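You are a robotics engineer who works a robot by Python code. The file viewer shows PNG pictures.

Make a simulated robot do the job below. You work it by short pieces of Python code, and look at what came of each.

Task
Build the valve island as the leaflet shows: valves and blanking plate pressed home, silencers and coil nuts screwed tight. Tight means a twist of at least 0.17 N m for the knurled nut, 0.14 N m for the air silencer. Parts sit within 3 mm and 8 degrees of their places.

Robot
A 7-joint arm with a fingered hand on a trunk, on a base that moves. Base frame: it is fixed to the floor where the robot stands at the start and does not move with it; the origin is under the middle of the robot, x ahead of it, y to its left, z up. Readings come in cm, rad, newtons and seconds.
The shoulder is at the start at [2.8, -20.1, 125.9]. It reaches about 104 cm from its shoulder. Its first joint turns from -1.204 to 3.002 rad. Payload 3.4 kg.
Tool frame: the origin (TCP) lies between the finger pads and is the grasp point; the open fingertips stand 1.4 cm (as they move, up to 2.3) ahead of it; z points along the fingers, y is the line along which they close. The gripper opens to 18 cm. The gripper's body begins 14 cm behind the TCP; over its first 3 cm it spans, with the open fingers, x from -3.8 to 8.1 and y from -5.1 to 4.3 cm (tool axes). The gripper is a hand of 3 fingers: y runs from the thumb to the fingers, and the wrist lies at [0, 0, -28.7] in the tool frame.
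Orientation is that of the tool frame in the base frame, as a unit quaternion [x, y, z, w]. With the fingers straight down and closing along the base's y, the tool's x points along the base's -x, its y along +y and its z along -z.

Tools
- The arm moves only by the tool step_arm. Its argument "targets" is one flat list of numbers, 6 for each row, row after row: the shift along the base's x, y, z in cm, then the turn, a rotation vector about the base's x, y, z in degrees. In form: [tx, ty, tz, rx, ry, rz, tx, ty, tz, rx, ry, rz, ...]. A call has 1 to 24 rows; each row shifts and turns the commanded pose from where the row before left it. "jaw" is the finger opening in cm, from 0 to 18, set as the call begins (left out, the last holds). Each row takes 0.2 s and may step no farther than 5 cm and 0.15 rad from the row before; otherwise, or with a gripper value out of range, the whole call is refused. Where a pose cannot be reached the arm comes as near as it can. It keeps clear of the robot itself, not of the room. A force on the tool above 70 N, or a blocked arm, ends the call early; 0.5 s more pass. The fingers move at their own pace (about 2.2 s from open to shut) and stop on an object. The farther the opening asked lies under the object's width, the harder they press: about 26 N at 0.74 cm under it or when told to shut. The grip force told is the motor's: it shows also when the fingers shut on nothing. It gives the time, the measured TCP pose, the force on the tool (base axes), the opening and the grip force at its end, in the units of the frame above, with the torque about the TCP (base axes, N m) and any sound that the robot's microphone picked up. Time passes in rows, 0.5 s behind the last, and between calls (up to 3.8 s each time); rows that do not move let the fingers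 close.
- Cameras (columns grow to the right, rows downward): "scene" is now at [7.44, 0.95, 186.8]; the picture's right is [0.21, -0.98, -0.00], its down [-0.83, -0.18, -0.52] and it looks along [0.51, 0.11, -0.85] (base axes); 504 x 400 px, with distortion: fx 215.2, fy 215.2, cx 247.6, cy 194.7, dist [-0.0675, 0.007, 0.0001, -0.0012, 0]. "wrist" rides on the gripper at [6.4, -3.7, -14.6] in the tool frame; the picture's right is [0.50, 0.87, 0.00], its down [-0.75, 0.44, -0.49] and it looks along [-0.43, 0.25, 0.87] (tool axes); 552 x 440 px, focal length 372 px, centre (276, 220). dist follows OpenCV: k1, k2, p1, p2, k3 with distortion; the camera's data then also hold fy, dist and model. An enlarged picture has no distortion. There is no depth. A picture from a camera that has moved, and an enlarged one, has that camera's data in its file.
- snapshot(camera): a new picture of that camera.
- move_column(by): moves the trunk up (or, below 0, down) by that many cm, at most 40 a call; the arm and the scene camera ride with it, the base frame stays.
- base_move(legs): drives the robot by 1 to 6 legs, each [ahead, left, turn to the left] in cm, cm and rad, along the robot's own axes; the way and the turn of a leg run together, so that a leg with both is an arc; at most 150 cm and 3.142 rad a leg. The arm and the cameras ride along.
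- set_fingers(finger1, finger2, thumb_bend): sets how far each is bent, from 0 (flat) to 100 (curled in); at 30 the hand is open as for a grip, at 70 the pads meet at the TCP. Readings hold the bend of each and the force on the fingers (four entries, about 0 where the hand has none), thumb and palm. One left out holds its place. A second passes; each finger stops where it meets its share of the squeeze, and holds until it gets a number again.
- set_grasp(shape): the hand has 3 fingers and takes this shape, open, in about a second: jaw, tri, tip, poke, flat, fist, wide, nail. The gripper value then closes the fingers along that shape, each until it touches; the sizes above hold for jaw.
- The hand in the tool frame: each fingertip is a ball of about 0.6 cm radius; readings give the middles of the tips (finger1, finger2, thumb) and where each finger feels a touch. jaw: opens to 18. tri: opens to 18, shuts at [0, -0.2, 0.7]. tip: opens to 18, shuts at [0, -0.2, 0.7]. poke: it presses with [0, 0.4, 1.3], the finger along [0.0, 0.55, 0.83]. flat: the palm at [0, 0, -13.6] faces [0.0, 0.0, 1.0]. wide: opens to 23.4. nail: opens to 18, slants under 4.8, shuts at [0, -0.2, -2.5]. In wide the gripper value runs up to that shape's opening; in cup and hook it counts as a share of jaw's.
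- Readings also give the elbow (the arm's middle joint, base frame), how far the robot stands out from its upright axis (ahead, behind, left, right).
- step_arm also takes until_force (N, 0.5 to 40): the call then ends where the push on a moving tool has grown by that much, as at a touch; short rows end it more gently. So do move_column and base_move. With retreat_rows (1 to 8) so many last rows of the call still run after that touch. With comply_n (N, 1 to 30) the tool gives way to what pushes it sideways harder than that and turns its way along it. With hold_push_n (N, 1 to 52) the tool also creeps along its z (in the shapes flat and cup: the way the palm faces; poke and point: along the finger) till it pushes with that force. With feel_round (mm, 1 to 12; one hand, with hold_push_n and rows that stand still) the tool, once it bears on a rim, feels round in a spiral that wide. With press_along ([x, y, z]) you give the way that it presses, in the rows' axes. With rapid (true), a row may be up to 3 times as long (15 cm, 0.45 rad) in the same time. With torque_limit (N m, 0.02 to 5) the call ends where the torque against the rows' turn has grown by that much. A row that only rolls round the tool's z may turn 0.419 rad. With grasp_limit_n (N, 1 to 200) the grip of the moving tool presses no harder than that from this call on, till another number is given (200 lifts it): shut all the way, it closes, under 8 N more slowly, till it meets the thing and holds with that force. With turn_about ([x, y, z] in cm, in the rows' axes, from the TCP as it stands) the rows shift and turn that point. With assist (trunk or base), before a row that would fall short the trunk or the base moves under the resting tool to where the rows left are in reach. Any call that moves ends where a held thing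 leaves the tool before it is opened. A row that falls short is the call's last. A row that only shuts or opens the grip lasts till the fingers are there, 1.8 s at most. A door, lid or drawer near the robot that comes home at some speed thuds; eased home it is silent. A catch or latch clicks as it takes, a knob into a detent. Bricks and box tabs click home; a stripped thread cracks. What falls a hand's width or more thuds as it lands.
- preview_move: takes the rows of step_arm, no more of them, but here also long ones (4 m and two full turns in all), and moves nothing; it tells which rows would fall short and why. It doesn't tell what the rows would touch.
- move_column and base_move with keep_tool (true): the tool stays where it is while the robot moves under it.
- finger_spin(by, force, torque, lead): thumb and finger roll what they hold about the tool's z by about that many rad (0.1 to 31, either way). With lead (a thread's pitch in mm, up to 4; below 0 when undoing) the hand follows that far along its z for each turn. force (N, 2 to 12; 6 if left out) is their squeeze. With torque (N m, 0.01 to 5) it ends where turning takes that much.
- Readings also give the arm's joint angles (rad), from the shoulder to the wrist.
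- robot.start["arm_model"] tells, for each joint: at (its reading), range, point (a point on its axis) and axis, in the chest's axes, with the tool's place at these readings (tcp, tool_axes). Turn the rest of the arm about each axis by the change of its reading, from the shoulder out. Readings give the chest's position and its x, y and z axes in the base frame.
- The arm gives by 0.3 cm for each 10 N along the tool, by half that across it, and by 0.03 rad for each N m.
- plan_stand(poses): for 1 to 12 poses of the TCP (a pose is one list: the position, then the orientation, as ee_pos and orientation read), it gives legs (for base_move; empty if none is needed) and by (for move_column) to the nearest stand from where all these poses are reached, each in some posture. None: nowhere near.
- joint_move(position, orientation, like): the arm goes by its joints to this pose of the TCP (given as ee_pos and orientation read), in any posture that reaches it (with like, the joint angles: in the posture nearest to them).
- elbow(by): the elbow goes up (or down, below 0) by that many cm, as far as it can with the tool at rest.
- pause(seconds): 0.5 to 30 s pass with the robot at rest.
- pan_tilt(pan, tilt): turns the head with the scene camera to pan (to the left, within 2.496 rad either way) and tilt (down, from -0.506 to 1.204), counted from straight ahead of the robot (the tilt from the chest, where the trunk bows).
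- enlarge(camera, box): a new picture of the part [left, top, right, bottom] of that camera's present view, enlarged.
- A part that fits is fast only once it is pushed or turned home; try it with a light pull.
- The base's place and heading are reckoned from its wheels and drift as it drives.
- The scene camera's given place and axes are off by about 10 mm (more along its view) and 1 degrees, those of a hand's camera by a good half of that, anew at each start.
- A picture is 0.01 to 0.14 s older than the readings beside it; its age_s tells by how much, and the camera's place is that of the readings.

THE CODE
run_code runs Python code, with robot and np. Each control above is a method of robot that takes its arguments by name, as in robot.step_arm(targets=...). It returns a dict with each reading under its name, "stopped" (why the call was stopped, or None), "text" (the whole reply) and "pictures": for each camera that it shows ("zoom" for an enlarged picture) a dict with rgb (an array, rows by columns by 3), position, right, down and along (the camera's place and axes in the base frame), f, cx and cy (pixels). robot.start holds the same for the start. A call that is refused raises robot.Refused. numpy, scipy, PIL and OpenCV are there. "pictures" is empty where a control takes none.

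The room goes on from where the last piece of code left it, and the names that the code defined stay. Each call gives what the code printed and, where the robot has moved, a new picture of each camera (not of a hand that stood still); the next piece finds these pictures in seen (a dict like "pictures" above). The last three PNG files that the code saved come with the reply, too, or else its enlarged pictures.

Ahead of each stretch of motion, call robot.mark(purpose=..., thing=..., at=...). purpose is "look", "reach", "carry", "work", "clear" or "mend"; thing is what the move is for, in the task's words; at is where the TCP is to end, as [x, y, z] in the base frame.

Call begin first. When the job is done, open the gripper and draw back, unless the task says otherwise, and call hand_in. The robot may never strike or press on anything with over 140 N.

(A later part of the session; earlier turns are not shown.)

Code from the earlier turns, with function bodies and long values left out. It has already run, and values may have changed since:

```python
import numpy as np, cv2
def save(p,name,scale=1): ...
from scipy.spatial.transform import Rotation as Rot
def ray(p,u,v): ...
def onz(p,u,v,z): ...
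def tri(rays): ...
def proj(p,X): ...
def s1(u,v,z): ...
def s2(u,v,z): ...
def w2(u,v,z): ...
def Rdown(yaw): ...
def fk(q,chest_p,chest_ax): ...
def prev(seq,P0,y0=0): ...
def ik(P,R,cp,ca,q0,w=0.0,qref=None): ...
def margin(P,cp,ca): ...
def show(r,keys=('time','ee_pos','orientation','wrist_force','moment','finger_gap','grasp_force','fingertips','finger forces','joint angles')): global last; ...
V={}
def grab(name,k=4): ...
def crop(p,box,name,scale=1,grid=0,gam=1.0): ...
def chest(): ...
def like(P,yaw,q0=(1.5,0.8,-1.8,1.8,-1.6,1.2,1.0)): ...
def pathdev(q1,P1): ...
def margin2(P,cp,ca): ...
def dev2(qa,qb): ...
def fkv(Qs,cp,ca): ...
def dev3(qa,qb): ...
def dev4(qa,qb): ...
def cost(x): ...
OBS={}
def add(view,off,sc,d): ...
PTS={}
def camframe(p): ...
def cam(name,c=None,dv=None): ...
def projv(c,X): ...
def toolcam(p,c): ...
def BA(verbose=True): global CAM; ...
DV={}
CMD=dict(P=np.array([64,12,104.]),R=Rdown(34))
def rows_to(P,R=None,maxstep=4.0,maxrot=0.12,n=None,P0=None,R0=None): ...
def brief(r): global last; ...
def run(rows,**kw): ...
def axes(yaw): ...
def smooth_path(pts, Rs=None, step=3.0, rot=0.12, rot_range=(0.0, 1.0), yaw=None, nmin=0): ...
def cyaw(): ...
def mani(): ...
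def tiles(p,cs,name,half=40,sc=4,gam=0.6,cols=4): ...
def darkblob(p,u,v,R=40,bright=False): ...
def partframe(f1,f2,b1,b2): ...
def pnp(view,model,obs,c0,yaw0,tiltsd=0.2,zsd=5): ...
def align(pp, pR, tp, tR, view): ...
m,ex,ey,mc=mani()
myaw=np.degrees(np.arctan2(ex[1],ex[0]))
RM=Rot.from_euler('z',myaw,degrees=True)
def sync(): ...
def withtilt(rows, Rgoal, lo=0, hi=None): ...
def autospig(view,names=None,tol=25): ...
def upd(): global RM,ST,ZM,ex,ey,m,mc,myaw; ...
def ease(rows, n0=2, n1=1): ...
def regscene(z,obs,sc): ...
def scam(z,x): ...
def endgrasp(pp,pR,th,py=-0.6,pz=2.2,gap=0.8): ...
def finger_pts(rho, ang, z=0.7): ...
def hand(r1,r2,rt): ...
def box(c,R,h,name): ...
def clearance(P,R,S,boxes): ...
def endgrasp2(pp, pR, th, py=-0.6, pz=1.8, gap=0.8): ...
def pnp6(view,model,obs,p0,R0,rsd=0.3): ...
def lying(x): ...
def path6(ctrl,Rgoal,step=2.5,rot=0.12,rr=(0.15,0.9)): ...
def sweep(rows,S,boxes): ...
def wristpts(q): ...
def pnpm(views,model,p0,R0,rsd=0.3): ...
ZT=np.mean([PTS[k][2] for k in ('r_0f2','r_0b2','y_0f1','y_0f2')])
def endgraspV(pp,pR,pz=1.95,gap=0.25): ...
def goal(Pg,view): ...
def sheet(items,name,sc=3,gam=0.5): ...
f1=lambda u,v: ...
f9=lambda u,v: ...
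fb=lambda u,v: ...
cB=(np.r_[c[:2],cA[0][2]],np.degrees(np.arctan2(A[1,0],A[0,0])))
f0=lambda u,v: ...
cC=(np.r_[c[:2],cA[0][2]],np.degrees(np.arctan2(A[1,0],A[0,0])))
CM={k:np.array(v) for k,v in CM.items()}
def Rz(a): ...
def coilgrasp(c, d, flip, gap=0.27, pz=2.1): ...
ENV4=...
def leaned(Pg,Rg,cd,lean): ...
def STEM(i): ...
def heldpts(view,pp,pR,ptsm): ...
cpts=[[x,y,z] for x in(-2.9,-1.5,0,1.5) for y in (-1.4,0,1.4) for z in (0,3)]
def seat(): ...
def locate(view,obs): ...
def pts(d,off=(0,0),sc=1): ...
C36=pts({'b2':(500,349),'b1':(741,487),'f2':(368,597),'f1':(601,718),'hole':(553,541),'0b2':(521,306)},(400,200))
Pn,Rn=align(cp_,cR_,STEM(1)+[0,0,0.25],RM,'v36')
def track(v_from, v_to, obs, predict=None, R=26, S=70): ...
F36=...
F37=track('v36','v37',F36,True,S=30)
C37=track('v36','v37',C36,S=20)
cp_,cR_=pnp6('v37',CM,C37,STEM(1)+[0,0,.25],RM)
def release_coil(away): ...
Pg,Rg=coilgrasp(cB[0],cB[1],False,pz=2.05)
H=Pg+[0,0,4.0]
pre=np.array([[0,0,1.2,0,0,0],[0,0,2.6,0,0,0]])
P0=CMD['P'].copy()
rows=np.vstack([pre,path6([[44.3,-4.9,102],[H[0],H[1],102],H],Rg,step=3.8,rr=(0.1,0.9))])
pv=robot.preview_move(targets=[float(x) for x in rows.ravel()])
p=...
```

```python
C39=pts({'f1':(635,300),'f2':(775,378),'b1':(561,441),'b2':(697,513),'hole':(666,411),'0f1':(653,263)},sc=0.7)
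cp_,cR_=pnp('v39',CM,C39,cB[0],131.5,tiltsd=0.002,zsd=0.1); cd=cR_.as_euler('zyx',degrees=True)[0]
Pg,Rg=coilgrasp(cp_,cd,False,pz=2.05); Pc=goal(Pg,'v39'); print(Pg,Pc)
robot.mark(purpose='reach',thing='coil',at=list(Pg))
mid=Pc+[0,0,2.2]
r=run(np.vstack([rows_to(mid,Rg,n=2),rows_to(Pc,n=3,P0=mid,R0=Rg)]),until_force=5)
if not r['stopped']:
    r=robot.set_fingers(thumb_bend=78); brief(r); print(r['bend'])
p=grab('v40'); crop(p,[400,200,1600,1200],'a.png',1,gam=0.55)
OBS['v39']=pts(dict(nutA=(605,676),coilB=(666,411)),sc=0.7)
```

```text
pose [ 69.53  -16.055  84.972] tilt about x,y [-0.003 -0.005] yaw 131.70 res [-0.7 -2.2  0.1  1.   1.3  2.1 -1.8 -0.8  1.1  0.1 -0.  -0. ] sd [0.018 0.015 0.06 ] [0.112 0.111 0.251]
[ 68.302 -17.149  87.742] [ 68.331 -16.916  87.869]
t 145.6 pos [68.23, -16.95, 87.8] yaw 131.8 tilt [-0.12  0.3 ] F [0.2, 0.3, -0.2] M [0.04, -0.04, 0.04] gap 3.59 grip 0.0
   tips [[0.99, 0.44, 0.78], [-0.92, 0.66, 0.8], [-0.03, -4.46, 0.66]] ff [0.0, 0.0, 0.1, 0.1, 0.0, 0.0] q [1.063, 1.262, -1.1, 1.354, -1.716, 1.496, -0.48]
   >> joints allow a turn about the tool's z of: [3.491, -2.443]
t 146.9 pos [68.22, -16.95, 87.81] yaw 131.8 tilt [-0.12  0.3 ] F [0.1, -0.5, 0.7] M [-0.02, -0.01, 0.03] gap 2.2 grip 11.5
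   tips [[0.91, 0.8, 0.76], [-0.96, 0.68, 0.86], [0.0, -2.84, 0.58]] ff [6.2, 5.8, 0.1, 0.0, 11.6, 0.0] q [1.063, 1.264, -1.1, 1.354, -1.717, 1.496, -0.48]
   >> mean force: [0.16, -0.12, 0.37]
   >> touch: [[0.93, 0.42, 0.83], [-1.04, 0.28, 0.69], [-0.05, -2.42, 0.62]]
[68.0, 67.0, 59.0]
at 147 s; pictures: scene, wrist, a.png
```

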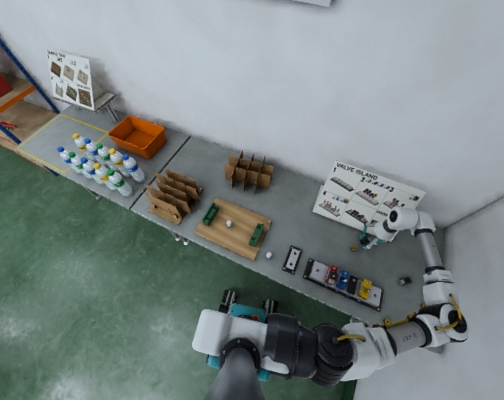

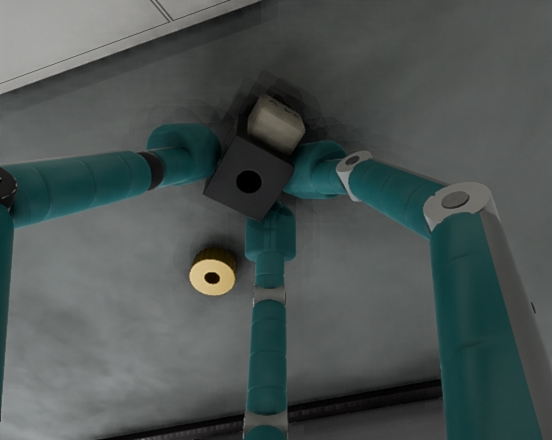

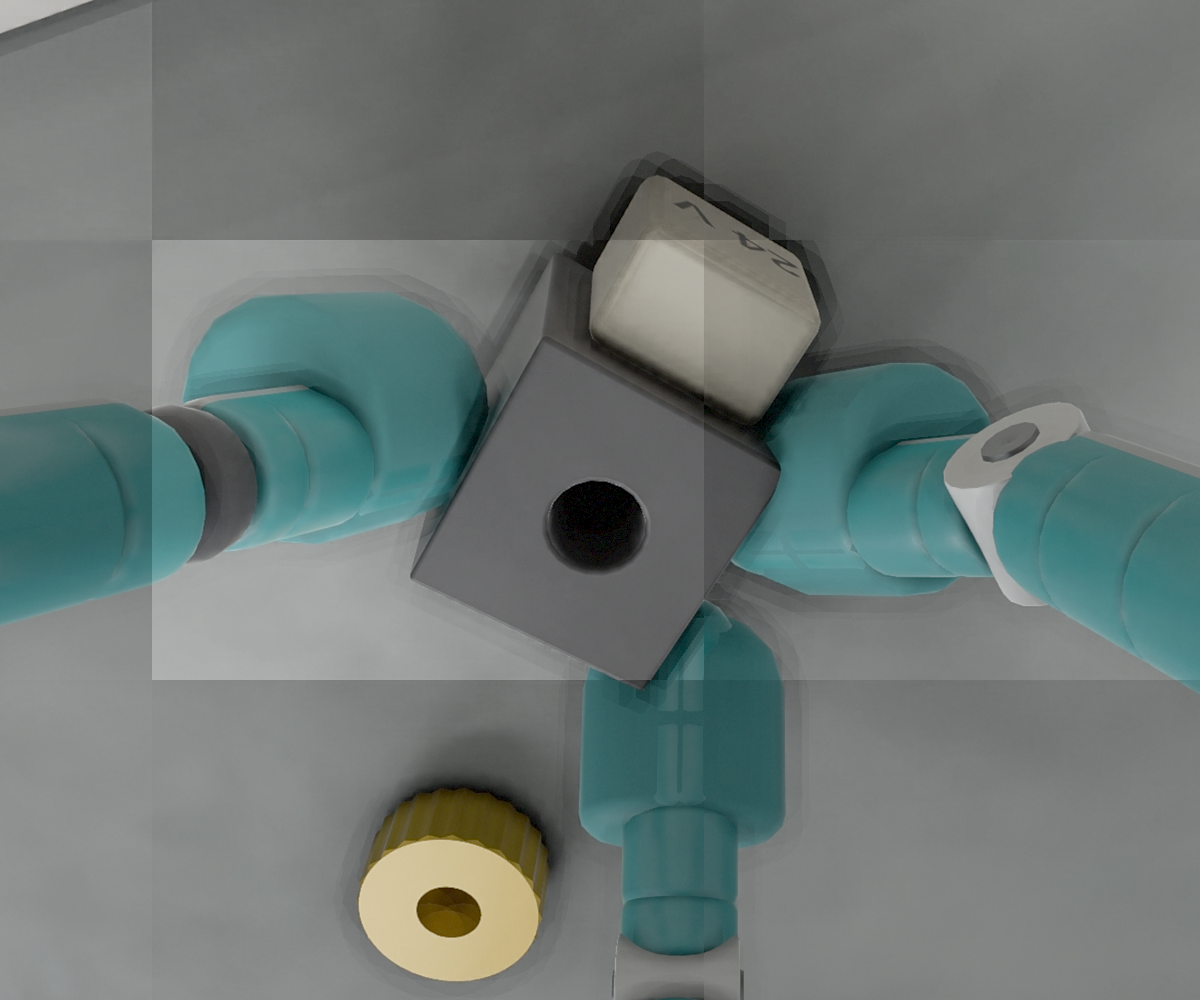

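```python
import inspect
obs=pts({'f1':(545,338),'f2':(781,466),'b1':(410,577),'b2':(641,690),'hole':(597,526),'0f1':(556,252)},(400,200),1)
cp_,cR_=pnp6('v40',CM,obs,np.array([69.3,-16.3,85.0]),Rz(131.7))
print(cp_,cR_.as_euler('zyx',degrees=True))
Rt=Rot.from_quat(V['v40']['Q']); print('in tool',Rt.inv().apply(cp_-V['v40']['P']),(Rt.inv()*cR_).as_euler('zyx',degrees=True))
print(last['text'] if 'text' in last else last.keys())
print(list(V.keys()))
crop(V['v40'],(0,0,2208,1760),'a.png',0.5)
```

```text
pose [ 69.129 -16.18   84.985] rot from guess [ 2.414 -2.178 -0.557] res [-1.9 -0.8  3.9  3.1  0.8  0.7 -0.4 -2.6 -1.8 -1.8 -0.7  1.4] sd [0.023 0.023 0.05 ] [0.411 0.373 0.259]
[ 69.129 -16.18   84.985] [131.189  -2.189   2.405]
in tool [ 0.048 -1.186  2.827] [ 179.308    0.028 -176.882]
time: 146.9
ee_pos: [68.22, -16.95, 87.81]
orientation: [0.913, -0.408, -0.002, -0.002]
wrist_force: [0.1, -0.5, 0.7]
mean force: [0.16, -0.12, 0.37]
moment: [-0.02, -0.01, 0.03]
finger_gap: 2.2
grasp_force: 11.5
shape: fingers
bend: [68.0, 67.0, 59.0]
finger forces: [6.2, 5.8, 0.1, 0.0, 11.6, 0.0]
fingertips: [[0.91, 0.8, 0.76], [-0.96, 0.68, 0.86], [0.0, -2.84, 0.58]]
touch: [[0.93, 0.42, 0.83], [-1.04, 0.28, 0.69], [-0.05, -2.42, 0.62]]
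joint angles: [1.063, 1.264, -1.1, 1.354, -1.717, 1.496, -0.48]
elbow: [34.66, -28.63, 120.22]
trunk travel left (down, up): [-36.5, 17.7]
robot x, y, heading: [8.22, 23.43, 0.194]
stands out: [60.2, 27.1, 26.7, 64.8]
chest position: [9.3, 22.82, 126.16]
chest axes: [[0.9813, 0.1905, -0.0293], [-0.1904, 0.9817, 0.0063], [0.0299, -0.0006, 0.9996]]
head pan, tilt: [0.211, 1.021]
['v1', 'v2', 'v0', 'v3', 'v4', 'v5', 'v6', 'v7', 'v8', 'v9', 'v10', 'v11', 'v12', 'v13', 'v14', 'v15', 'v16', 'v17', 'v18', 'v19', 'v20', 'v21', 'v22', 'v23', 'v24', 'v25', 'v26', 'v27', 'v28', 'v29', 'v30', 'v31', 'v32', 'v33', 'v0b', 'v34', 'v35', 'v36', 'v37', 'v38', 'v39', 'v40']
at 147 s; pictures: a.png
```

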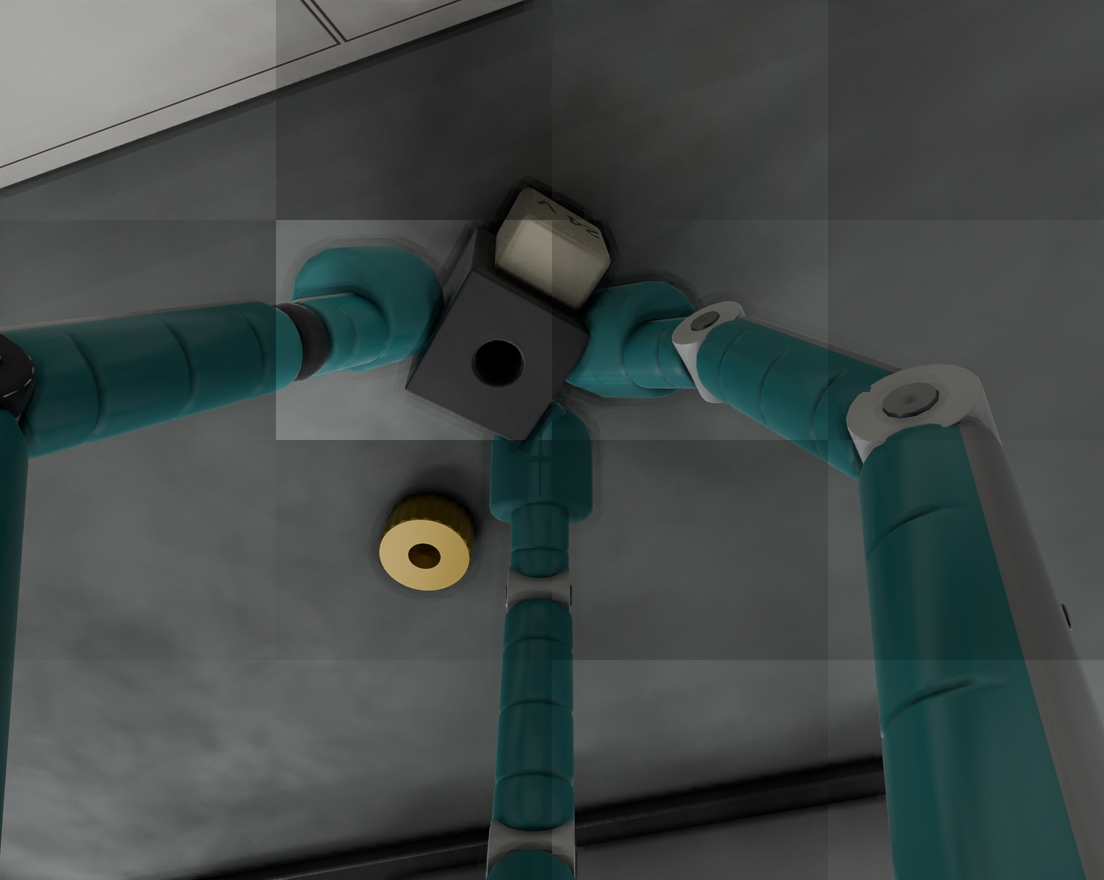

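```python
for k in ['v34','v35','v36','v37','v38','v39']:
    print(k,V[k]['P'],np.round(Rot.from_quat(V[k]['Q']).as_euler('zyx',degrees=True),1),DV.get(k),list(OBS.get(k,{}).keys()))
crop(V['v36'],(0,0,2208,1760),'a.png',0.5)
crop(V['v37'],(0,0,2208,1760),'b.png',0.5)
print([ (b[3],np.round(b[0],1),b[2]) for b in ENV4])
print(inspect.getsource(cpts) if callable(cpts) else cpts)
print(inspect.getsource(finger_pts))
```

```text
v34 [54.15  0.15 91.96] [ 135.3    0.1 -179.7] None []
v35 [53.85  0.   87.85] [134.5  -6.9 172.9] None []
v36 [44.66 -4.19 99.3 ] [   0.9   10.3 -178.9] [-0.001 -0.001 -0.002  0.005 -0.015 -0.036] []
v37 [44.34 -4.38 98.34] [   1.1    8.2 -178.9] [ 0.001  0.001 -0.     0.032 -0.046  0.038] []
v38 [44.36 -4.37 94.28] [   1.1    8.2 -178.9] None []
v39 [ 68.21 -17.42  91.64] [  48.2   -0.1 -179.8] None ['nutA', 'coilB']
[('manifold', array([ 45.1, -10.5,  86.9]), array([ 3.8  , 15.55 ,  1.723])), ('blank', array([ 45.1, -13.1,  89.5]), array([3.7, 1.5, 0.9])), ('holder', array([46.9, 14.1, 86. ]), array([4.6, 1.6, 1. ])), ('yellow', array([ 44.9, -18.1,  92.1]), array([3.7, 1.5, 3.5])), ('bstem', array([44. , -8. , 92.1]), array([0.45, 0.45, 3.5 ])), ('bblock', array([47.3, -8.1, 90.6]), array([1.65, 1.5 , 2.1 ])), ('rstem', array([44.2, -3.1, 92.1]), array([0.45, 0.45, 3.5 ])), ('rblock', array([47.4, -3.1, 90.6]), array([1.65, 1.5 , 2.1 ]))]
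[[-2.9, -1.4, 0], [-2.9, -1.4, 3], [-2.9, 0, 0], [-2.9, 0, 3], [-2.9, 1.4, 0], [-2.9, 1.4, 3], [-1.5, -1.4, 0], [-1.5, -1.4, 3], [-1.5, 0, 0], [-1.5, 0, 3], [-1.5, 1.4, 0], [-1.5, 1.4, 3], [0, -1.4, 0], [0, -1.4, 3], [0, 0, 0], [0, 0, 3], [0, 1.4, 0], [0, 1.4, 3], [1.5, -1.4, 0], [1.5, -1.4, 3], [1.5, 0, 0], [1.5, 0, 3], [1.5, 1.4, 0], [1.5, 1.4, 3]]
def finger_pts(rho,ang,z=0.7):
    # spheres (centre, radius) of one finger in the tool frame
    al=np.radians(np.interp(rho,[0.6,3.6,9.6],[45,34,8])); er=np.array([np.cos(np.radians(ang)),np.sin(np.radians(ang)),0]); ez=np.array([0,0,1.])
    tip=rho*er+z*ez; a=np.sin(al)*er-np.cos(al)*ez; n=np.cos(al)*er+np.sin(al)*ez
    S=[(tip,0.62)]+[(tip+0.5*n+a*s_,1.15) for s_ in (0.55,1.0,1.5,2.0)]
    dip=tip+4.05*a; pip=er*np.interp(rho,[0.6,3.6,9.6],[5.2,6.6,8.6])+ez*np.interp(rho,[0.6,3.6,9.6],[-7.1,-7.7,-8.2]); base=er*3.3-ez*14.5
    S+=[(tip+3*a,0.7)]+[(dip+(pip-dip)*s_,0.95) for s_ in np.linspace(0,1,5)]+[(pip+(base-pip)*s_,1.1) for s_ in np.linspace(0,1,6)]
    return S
at 147 s; pictures: a.png, b.png
```

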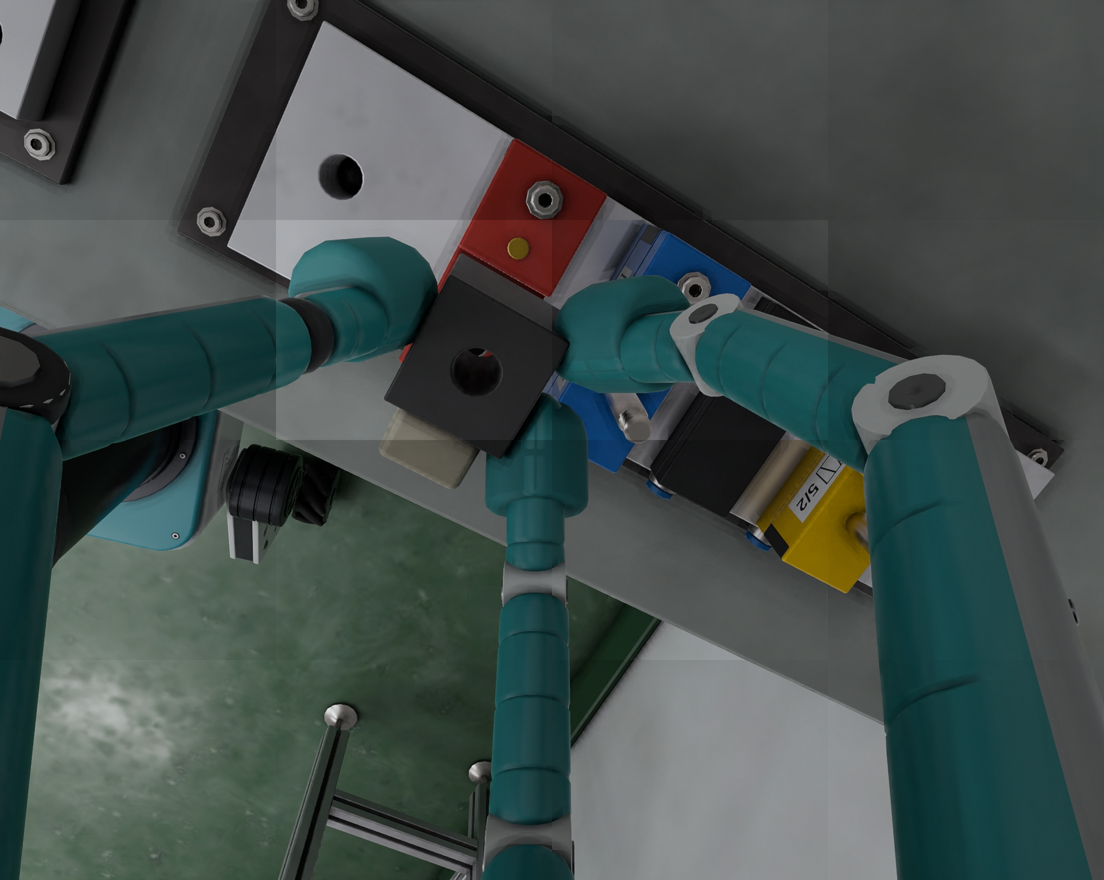

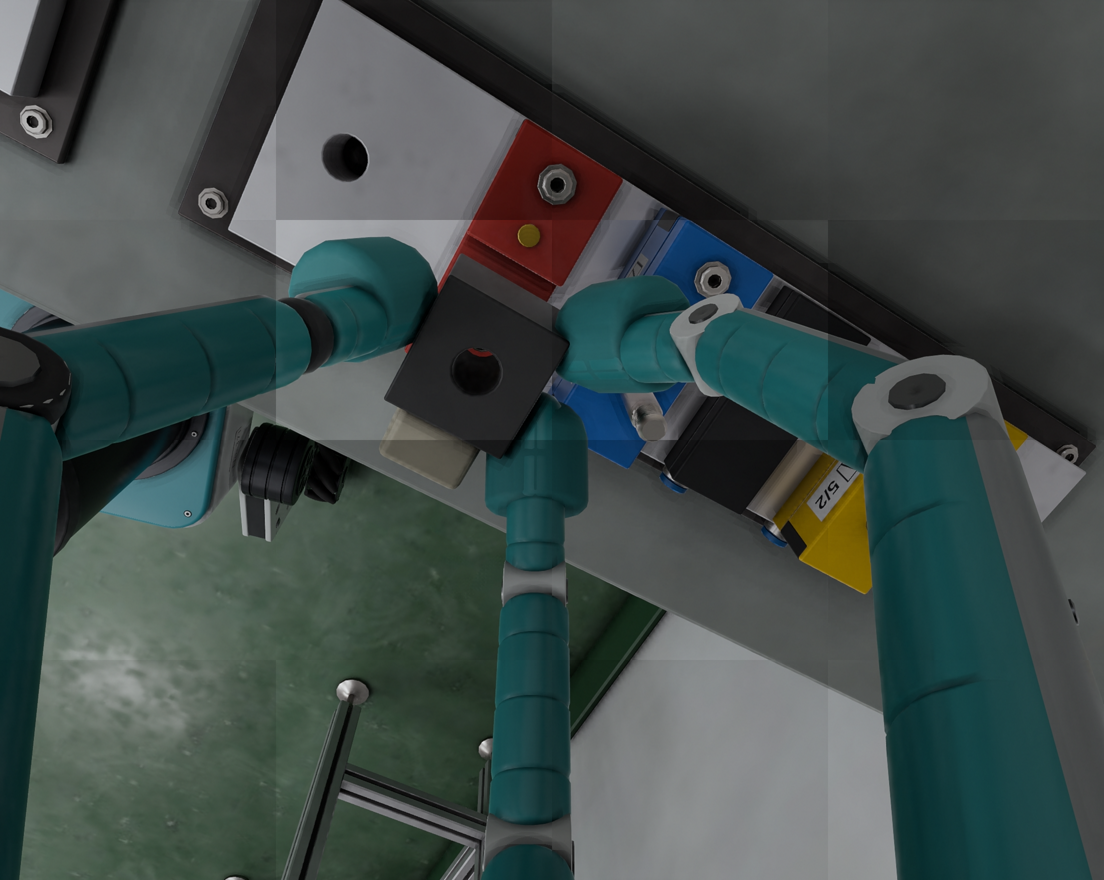

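```python
cRm=Rot.from_rotvec(0.6*(cR_*Rz(131.2).inv()).as_rotvec())*Rz(131.2)
sync()
Pg,Rg=align(cp_,cRm,STEM(2)+[0,0,0.9],Rz(myaw),'v40')
print(Pg,Rg.as_euler('zyx',degrees=True))
P0=CMD['P'].copy()
rows=ease(path6([P0+[0,0,9],[64,-15,103],[50,-9,103.5],Pg+[0,0,3.5],Pg],Rg,step=2.6,rot=0.14,rr=(0.12,0.9)),2,2)
print(len(rows))
ENV5=[b for b in ENV4]+[box(STEM(1)+[-0.7,0,-2.5],RM,[2.2,1.4,1.5],'coilA')]
S=hand(1.15,1.15,2.85)+heldpts('v40',cp_,cRm,cpts)
print(sweep(rows,S,ENV5))
print(robot.preview_move(targets=[float(x) for x in rows.ravel()])['text'])
```

```text
[44.109 -6.951 99.194] [-179.003    0.136 -178.177]
22
{'manifold': (7.66, 'held', 21), 'blank': (6.26, 'held', 21), 'holder': (20.64, 'f1', 21), 'yellow': (5.15, 'held', 15), 'bstem': (0.73, 'held', 21), 'bblock': (3.63, 'held', 21), 'rstem': (2.94, 'f2', 21), 'rblock': (4.18, 'held', 21), 'coilA': (2.84, 'held', 21)}
every row is in reach
fingertips at the last pose, as now bent (base frame): [[43.2, -6.2, 98.5], [45.1, -6.3, 98.5], [44.1, -9.8, 98.6]]
at 147 s; pictures: scene, wrist
```

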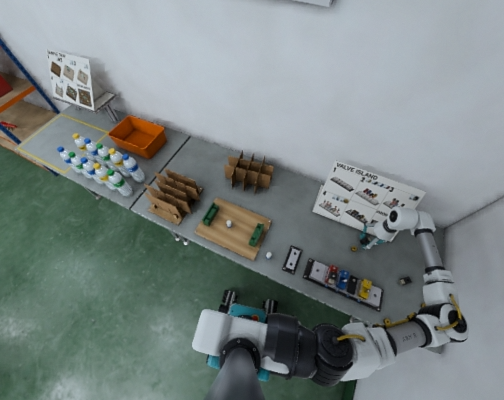

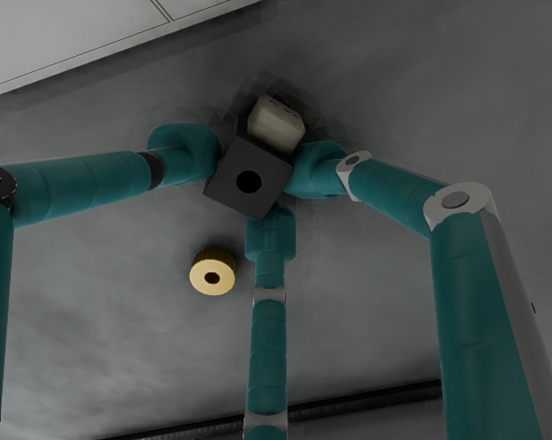

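```python
robot.mark(purpose='carry',thing='coil for the blue valve',at=[float(x) for x in Pg])
r=run(rows)
p=grab('v41'); crop(p,(400,100,1700,1200),'a.png',1,gam=0.7)
for k in ['Bscrew','Bbtn','Rscrew','Rbtn','Rstem','holeL','Bb1','Bb2','Rb1','Rb2','Kk_screw','Ystem']:
    print(k,np.round(projv(cam('v41'),PTS[k])[0]-[400,100]))
```

```text
t 151.8 pos [44.1, -6.99, 99.18] yaw -1.0 tilt [-0.21  2.06] F [-0.9, 0.2, -0.9] M [0.02, -0.01, 0.03] gap 2.19 grip 11.7
   tips [[0.91, 0.72, 0.8], [-0.96, 0.68, 0.86], [0.0, -2.84, 0.58]] ff [6.0, 5.9, 0.0, 0.0, 11.8, 0.1] q [1.168, 1.716, -1.11, 2.257, -1.48, 1.539, 2.335]
   >> touch: [[0.9, 0.32, 0.84], [-1.02, 0.28, 0.76], [-0.04, -2.47, 0.64]]
   >> joints allow a turn about the tool's z of: [0.698, -5.236]
Bscrew [481. 662.]
Bbtn [528. 577.]
Rscrew [761. 801.]
Rbtn [810. 724.]
Rstem [925. 687.]
holeL [1078.  706.]
Bb1 [368. 660.]
Bb2 [540. 743.]
Rb1 [651. 797.]
Rb2 [803. 871.]
Kk_screw [225. 412.]
Ystem [-225.   64.]
at 152 s; pictures: scene, wrist, a.png
```

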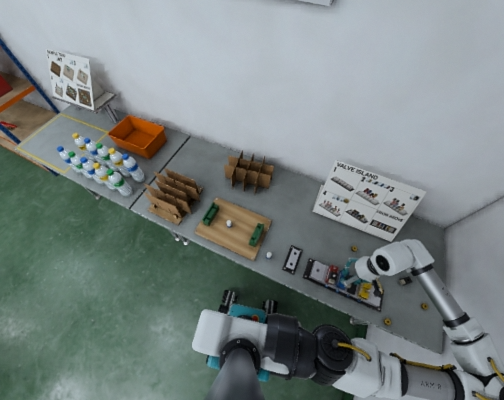

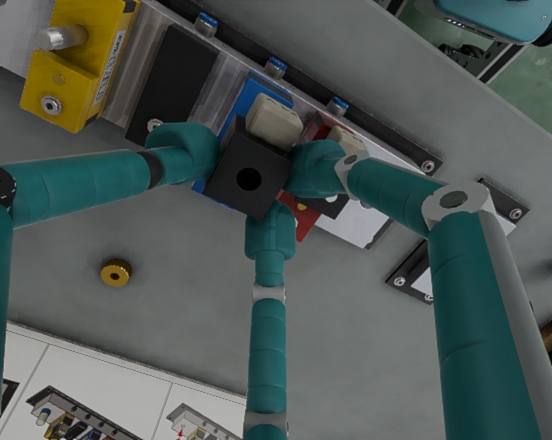

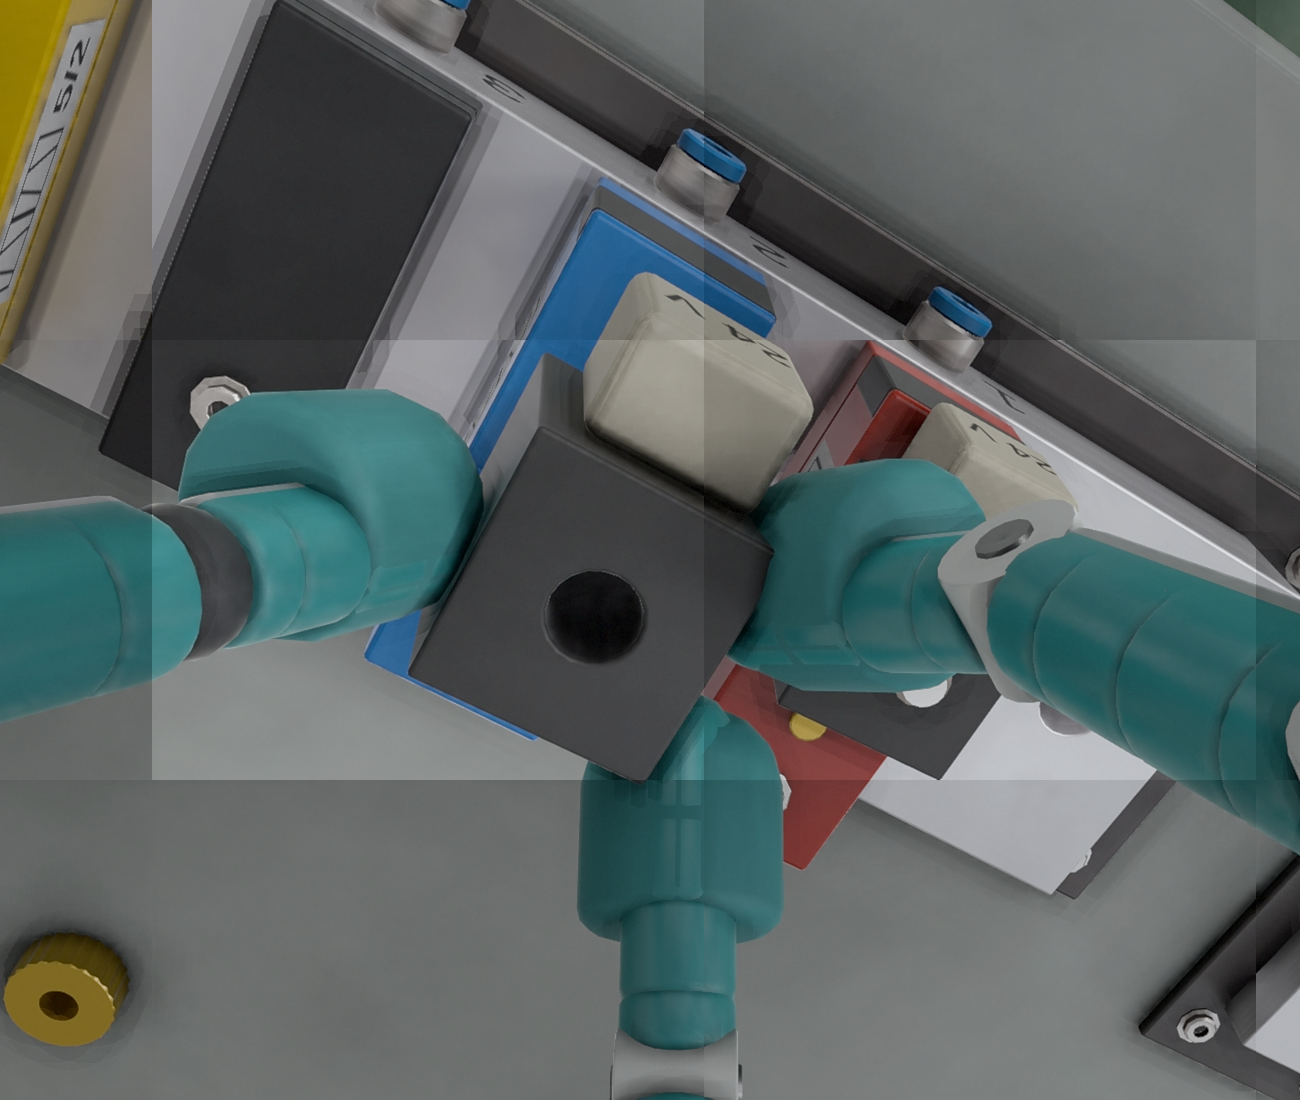

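```python
crop(p,(760,420,1220,920),'a.png',2.4,gam=0.55)
crop(p,(0,0,700,700),'b.png',1.6,gam=0.8)
for k in ['Ystem','Yscrew','Ybtn','Kk_screw','Yb1','Yb2','Yf2','Kk_f1','Kk_f2','Kk_b1']:
    print(k,np.round(projv(cam('v41'),PTS[k])[0]*1.6))
print(np.round(projv(cam('v41'),[PTS['Bf1'],PTS['Bf2'],PTS['cLB'],PTS['scLF'],PTS['nutA']])-[400,100]))
```

```text
Ystem [280. 262.]
Yscrew [326. 681.]
Ybtn [384. 511.]
Kk_screw [1000.  819.]
Yb1 [135. 684.]
Yb2 [490. 857.]
Yf2 [812.  20.]
Kk_f1 [1398.  357.]
Kk_f2 [1089.  165.]
Kk_b1 [1081. 1024.]
[[ 599.  211.]
 [ 781.  321.]
 [1054.  897.]
 [1315.  570.]
 [  58. 1007.]]
at 152 s; pictures: a.png, b.png
```

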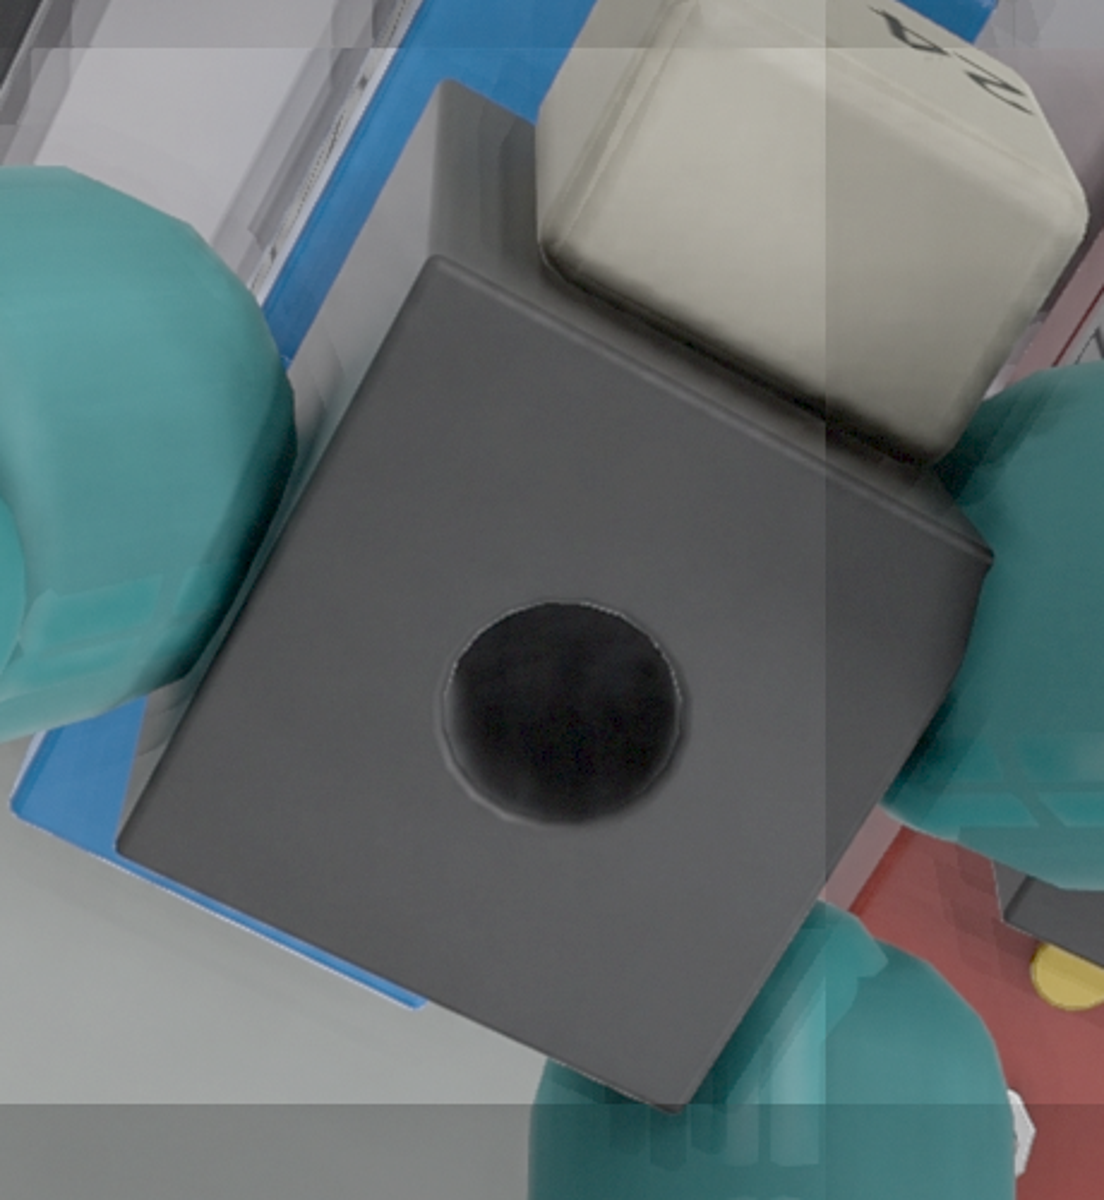

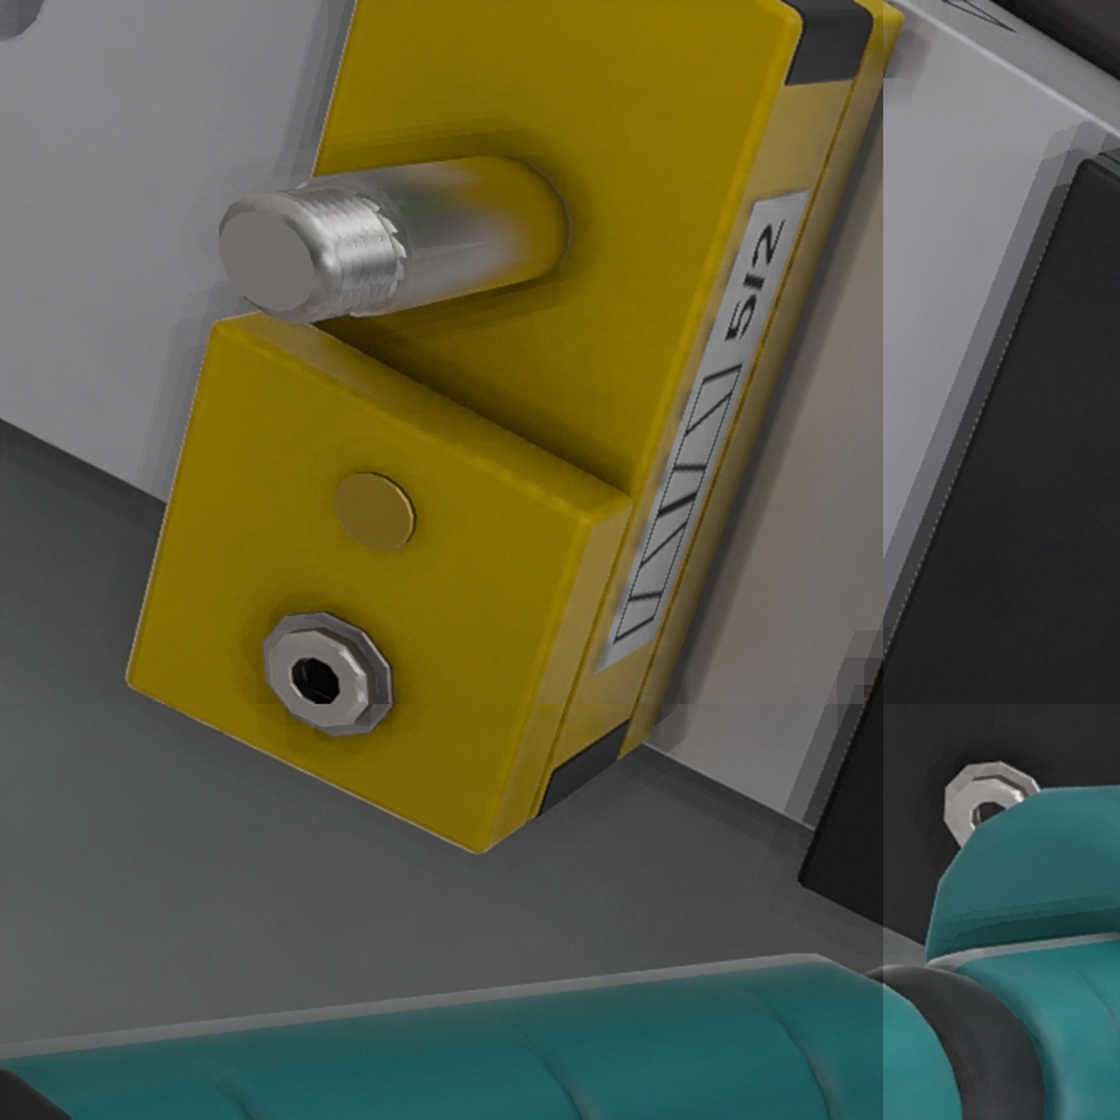

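```python
o=pts({'Ystem':(268,259),'Yscrew':(316,680),'Ybtn':(374,510),'Yb1':(126,684),'Yb2':(480,856)},(0,0),1.6)
o.update(pts({'Bb1':(365,659),'Rb2':(803,870),'Rbtn':(808,723),'cLB':(1054,895),'Bf1':(595,210)},(400,100),1))
locate('v41',o)
obs=pts({'f1':(433,256),'f2':(997,562),'b1':(113,854),'b2':(677,1117),'hole':(562,712),'0f1':(445,74)},(760,420),2.4)
Rt=Rot.from_quat(V['v41']['Q'])
cp_,cR_=pnp6('v41',CM,obs,STEM(2)+[0,0,0.9],Rz(myaw))
print('target',STEM(2), 'bottom',cp_,'top',cp_+cR_.apply([0,0,2.95]))
print('in tool',Rt.inv().apply(cp_-V['v41']['P']),(Rt.inv()*cR_).as_euler('zyx',degrees=True))
OBS['v41']=o
```

```text
dv [ 1.2 -0.3 -1.5] [ 0.01   0.046 -0.041] res {'Ystem': [-0.3, 0.3], 'Yscrew': [0.5, 0.2], 'Ybtn': [0.4, 0.0], 'Yb1': [-0.4, 0.0], 'Yb2': [1.0, 0.1], 'Bb1': [-0.1, 0.4], 'Rb2': [-1.4, 0.3], 'Rbtn': [0.3, -0.5], 'cLB': [-0.7, 1.1], 'Bf1': [0.7, -1.6]}
pose [43.885 -8.158 96.301] rot from guess [-1.478 -1.991  0.569] res [-2.9  0.3  6.1  1.9  0.7 -0.7 -1.4 -3.1 -1.7 -0.4 -0.9  2. ] sd [0.026 0.019 0.049] [0.392 0.392 0.259]
target [44.047 -8.045 95.431] bottom [43.885 -8.158 96.301] top [43.782 -8.082 99.249]
in tool [ 0.182 -1.274  2.835] [ 179.894    2.272 -176.507]
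at 152 s; pictures: none, as the robot has not moved
```

```python
obs2={k:v for k,v in obs.items() if k!='f2'}
cp2,cR2=pnp6('v41',CM,obs2,STEM(2)+[0,0,0.9],Rz(myaw))
cpm=(cp_+cp2)/2; cRm=Rot.from_rotvec(0.5*(cR2*cR_.inv()).as_rotvec())*cR_
Pg,Rg=align(cpm,cRm,STEM(2)+[0,0,0.25],Rz(myaw),'v41')
print(Pg,CMD['P'],np.degrees((Rg*CMD['R'].inv()).as_rotvec()))
robot.mark(purpose='carry',thing='coil for the blue valve',at=[float(x) for x in Pg-[0,0,4.2]])
r=run(rows_to(Pg,Rg,n=2))
p=grab('v42')
o2=track('v41','v42',OBS['v41'],predict=True); locate('v42',o2); OBS['v42']=o2
ob=track('v41','v42',obs,S=20); print({k:np.round(np.array(ob[k])-obs[k],1) for k in ob})
cpa,cRa=pnp6('v42',CM,obs,STEM(2)+[0,0,0.25],Rz(myaw))
cpb,cRb=pnp6('v42',CM,obs2,STEM(2)+[0,0,0.25],Rz(myaw))
print(STEM(2))
```

```text
pose [43.83  -8.176 96.446] rot from guess [-1.793 -2.044  0.189] res [-0.1 -0.6  0.2  0.3 -0.3 -0.5  0.2  0.8  0.1  0. ] sd [0.027 0.019 0.056] [0.393 0.405 0.283]
[44.404 -6.911 98.525] [44.109 -6.951 99.194] [ 1.635  2.017 -0.379]
t 152.5 pos [44.35, -6.98, 98.59] yaw -1.5 tilt [-2.24  3.35] F [-0.5, 0.7, -1.1] M [-0.04, -0.03, 0.0] gap 2.19 grip 12.0
   tips [[0.91, 0.72, 0.8], [-0.96, 0.68, 0.86], [0.0, -2.84, 0.58]] ff [5.9, 6.0, 0.0, 0.0, 11.7, 0.1] q [1.154, 1.705, -1.124, 2.218, -1.457, 1.531, 2.313]
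   >> touch: [[0.87, 0.23, 0.82], [-1.01, 0.22, 0.82], [0.04, -2.53, 0.62]]
   >> joints allow a turn about the tool's z of: [0.698, -5.236]
dv [ 2.2  1.3 -0.1] [-0.023  0.082 -0.117] res {'Ystem': [-1.4, -0.2], 'Yscrew': [1.1, 0.4], 'Ybtn': [-0.5, -0.4], 'Yb1': [0.3, 0.2], 'Yb2': [2.2, -0.5], 'Bb1': [0.8, 0.4], 'Rb2': [-1.0, -0.7], 'Rbtn': [-0.6, 0.5], 'cLB': [-0.1, 0.4]}
{'f1': array([0., 0.]), 'f2': array([-0.1, -0.1]), 'b2': array([-0.1, -0.1])}
pose [44.005 -8.023 95.685] rot from guess [ 0.078 -0.039  0.115] res [-2.9  0.3  6.1  1.9  0.7 -0.7 -1.4 -3.1 -1.7 -0.4 -0.9  2. ] sd [0.025 0.019 0.05 ] [0.394 0.391 0.257]
pose [43.955 -8.045 95.831] rot from guess [-0.243 -0.086 -0.26 ] res [-0.1 -0.6  0.2  0.3 -0.3 -0.5  0.2  0.8  0.1  0. ] sd [0.026 0.02  0.056] [0.396 0.404 0.28 ]
[44.047 -8.045 95.431]
at 153 s; pictures: scene, wrist, 971_zoom.png, 972_zoom.png, 973_zoom.png
```

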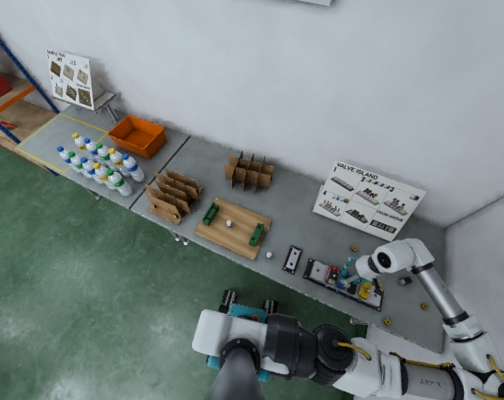

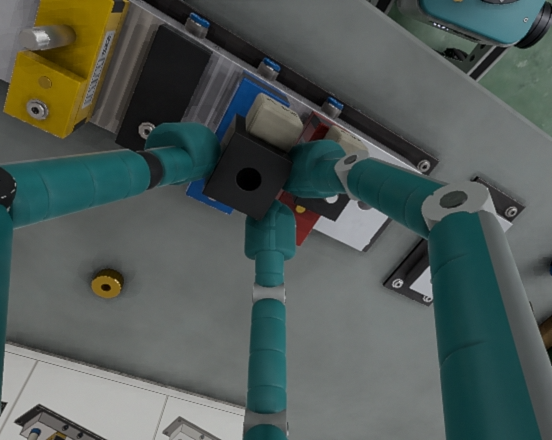

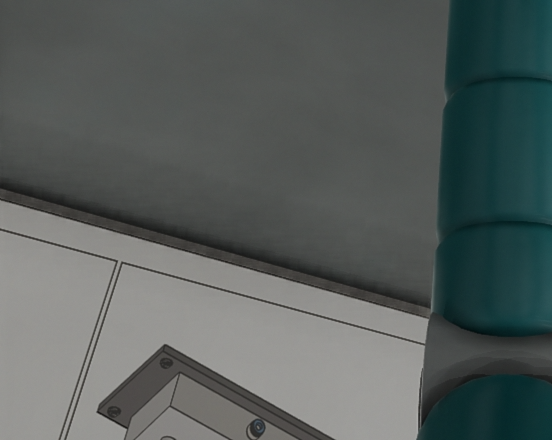

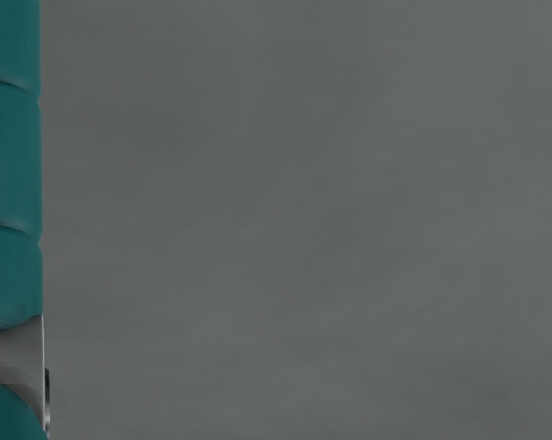

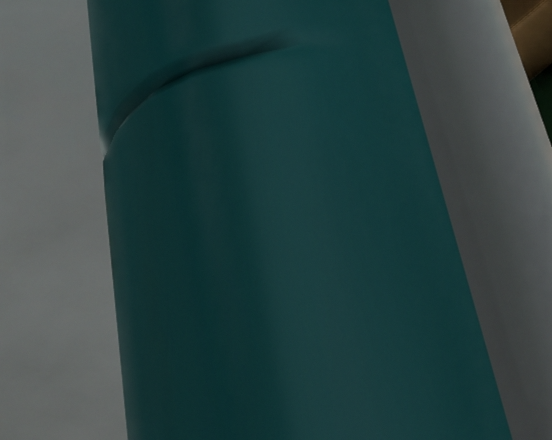

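```python
rows=[[0,0,z,0,0,0] for z in [-0.3]*2+[-0.5]*6+[-0.2]*5]; rows[0][0]=0.05
r=run(rows,until_force=4)
p=grab('v43'); crop(p,(400,100,1700,1200),'a.png',0.8,gam=0.7)
```

```text
t 155.9 pos [44.35, -7.03, 94.35] yaw -1.5 tilt [-2.24  3.35] F [0.6, 1.3, 3.0] M [-0.01, 0.02, -0.02] gap 2.18 grip 11.7
   tips [[0.91, 0.72, 0.8], [-0.96, 0.68, 0.86], [0.0, -2.85, 0.62]] ff [6.3, 6.1, 0.0, 0.0, 11.4, 0.0] q [1.086, 1.7, -1.187, 2.213, -1.531, 1.422, 2.309]
   >> touch: [[0.86, 0.28, 0.76], [-1.06, 0.26, 0.62], [-0.02, -2.5, 0.58]]
   >> joints allow a turn about the tool's z of: [0.698, -5.236]
   >> stopped in row 13: the force on the tool changed by as much as was asked; the commanded pose now lies on the row's line, as far along as the tool got
   stopped: stopped in row 13: the force on the tool changed by as much as was asked; the commanded pose now lies on the row's line, as far along as the tool got
at 156 s; pictures: scene, wrist, a.png
```

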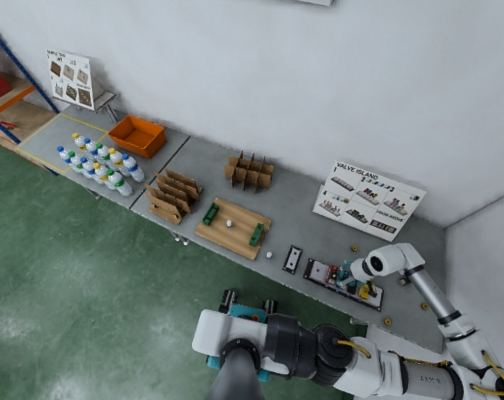

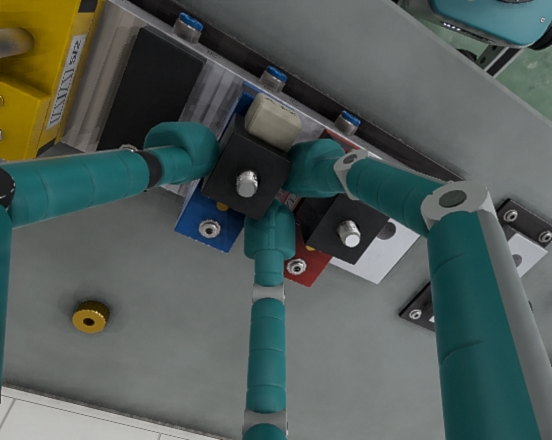

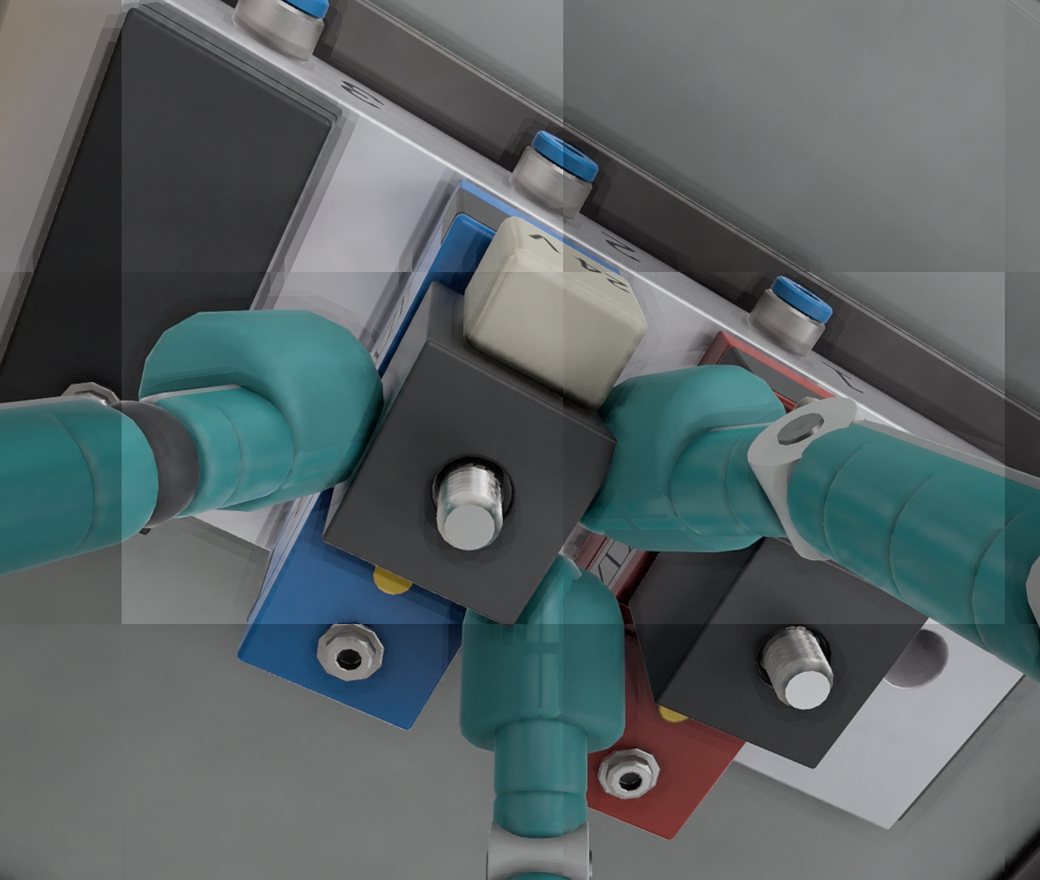

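```python
print(cC)
Pc,Rc=coilgrasp(np.array([cC[0],cC[1],ZT]) if len(np.ravel(cC))>=2 else cC,-54.7,False)
print(Pc)
robot.mark(purpose='clear',thing='coil on the blue valve',at=[44.35,-6.7,99.5])
r=robot.set_fingers(thumb_bend=53); brief(r); sync()
r=run([list(0.35*ey)+[0,0,0],[0,0,0.05,0,0,0]]); sync()
Ph=Pc+[0,0,4]
P0=CMD['P'].copy()
rows=ease(path6([P0+[0,0,6],P0+[2,-4,8.5],[52,-25,103],Ph+[0,0,5],Ph],Rc,step=2.8,rot=0.13,rr=(0.15,0.9)),2,2)
ENV5=[b for b in ENV4]+[box(STEM(i)+[-0.7,0,-2.5],RM,[2.2,1.4,1.5],'coil%d'%i) for i in (1,2)]
print(len(rows),sweep(rows,hand(1.08,1.08,4.5),ENV5))
print(robot.preview_move(targets=[float(x) for x in rows.ravel()])['text'])
```

```text
(array([ 57.308, -37.803,  84.997]), np.float64(-54.691456474540516))
Traceback (most recent call last):
  File "code102", line 2, in <module>
    Pc,Rc=coilgrasp(np.array([cC[0],cC[1],ZT]) if len(np.ravel(cC))>=2 else cC,-54.7,False)
                                                      ~~~~~~~~^^^^
ValueError: setting an array element with a sequence. The requested array has an inhomogeneous shape after 1 dimensions. The detected shape was (2,) + inhomogeneous part.
at 156 s; pictures: none, as the robot has not moved
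```

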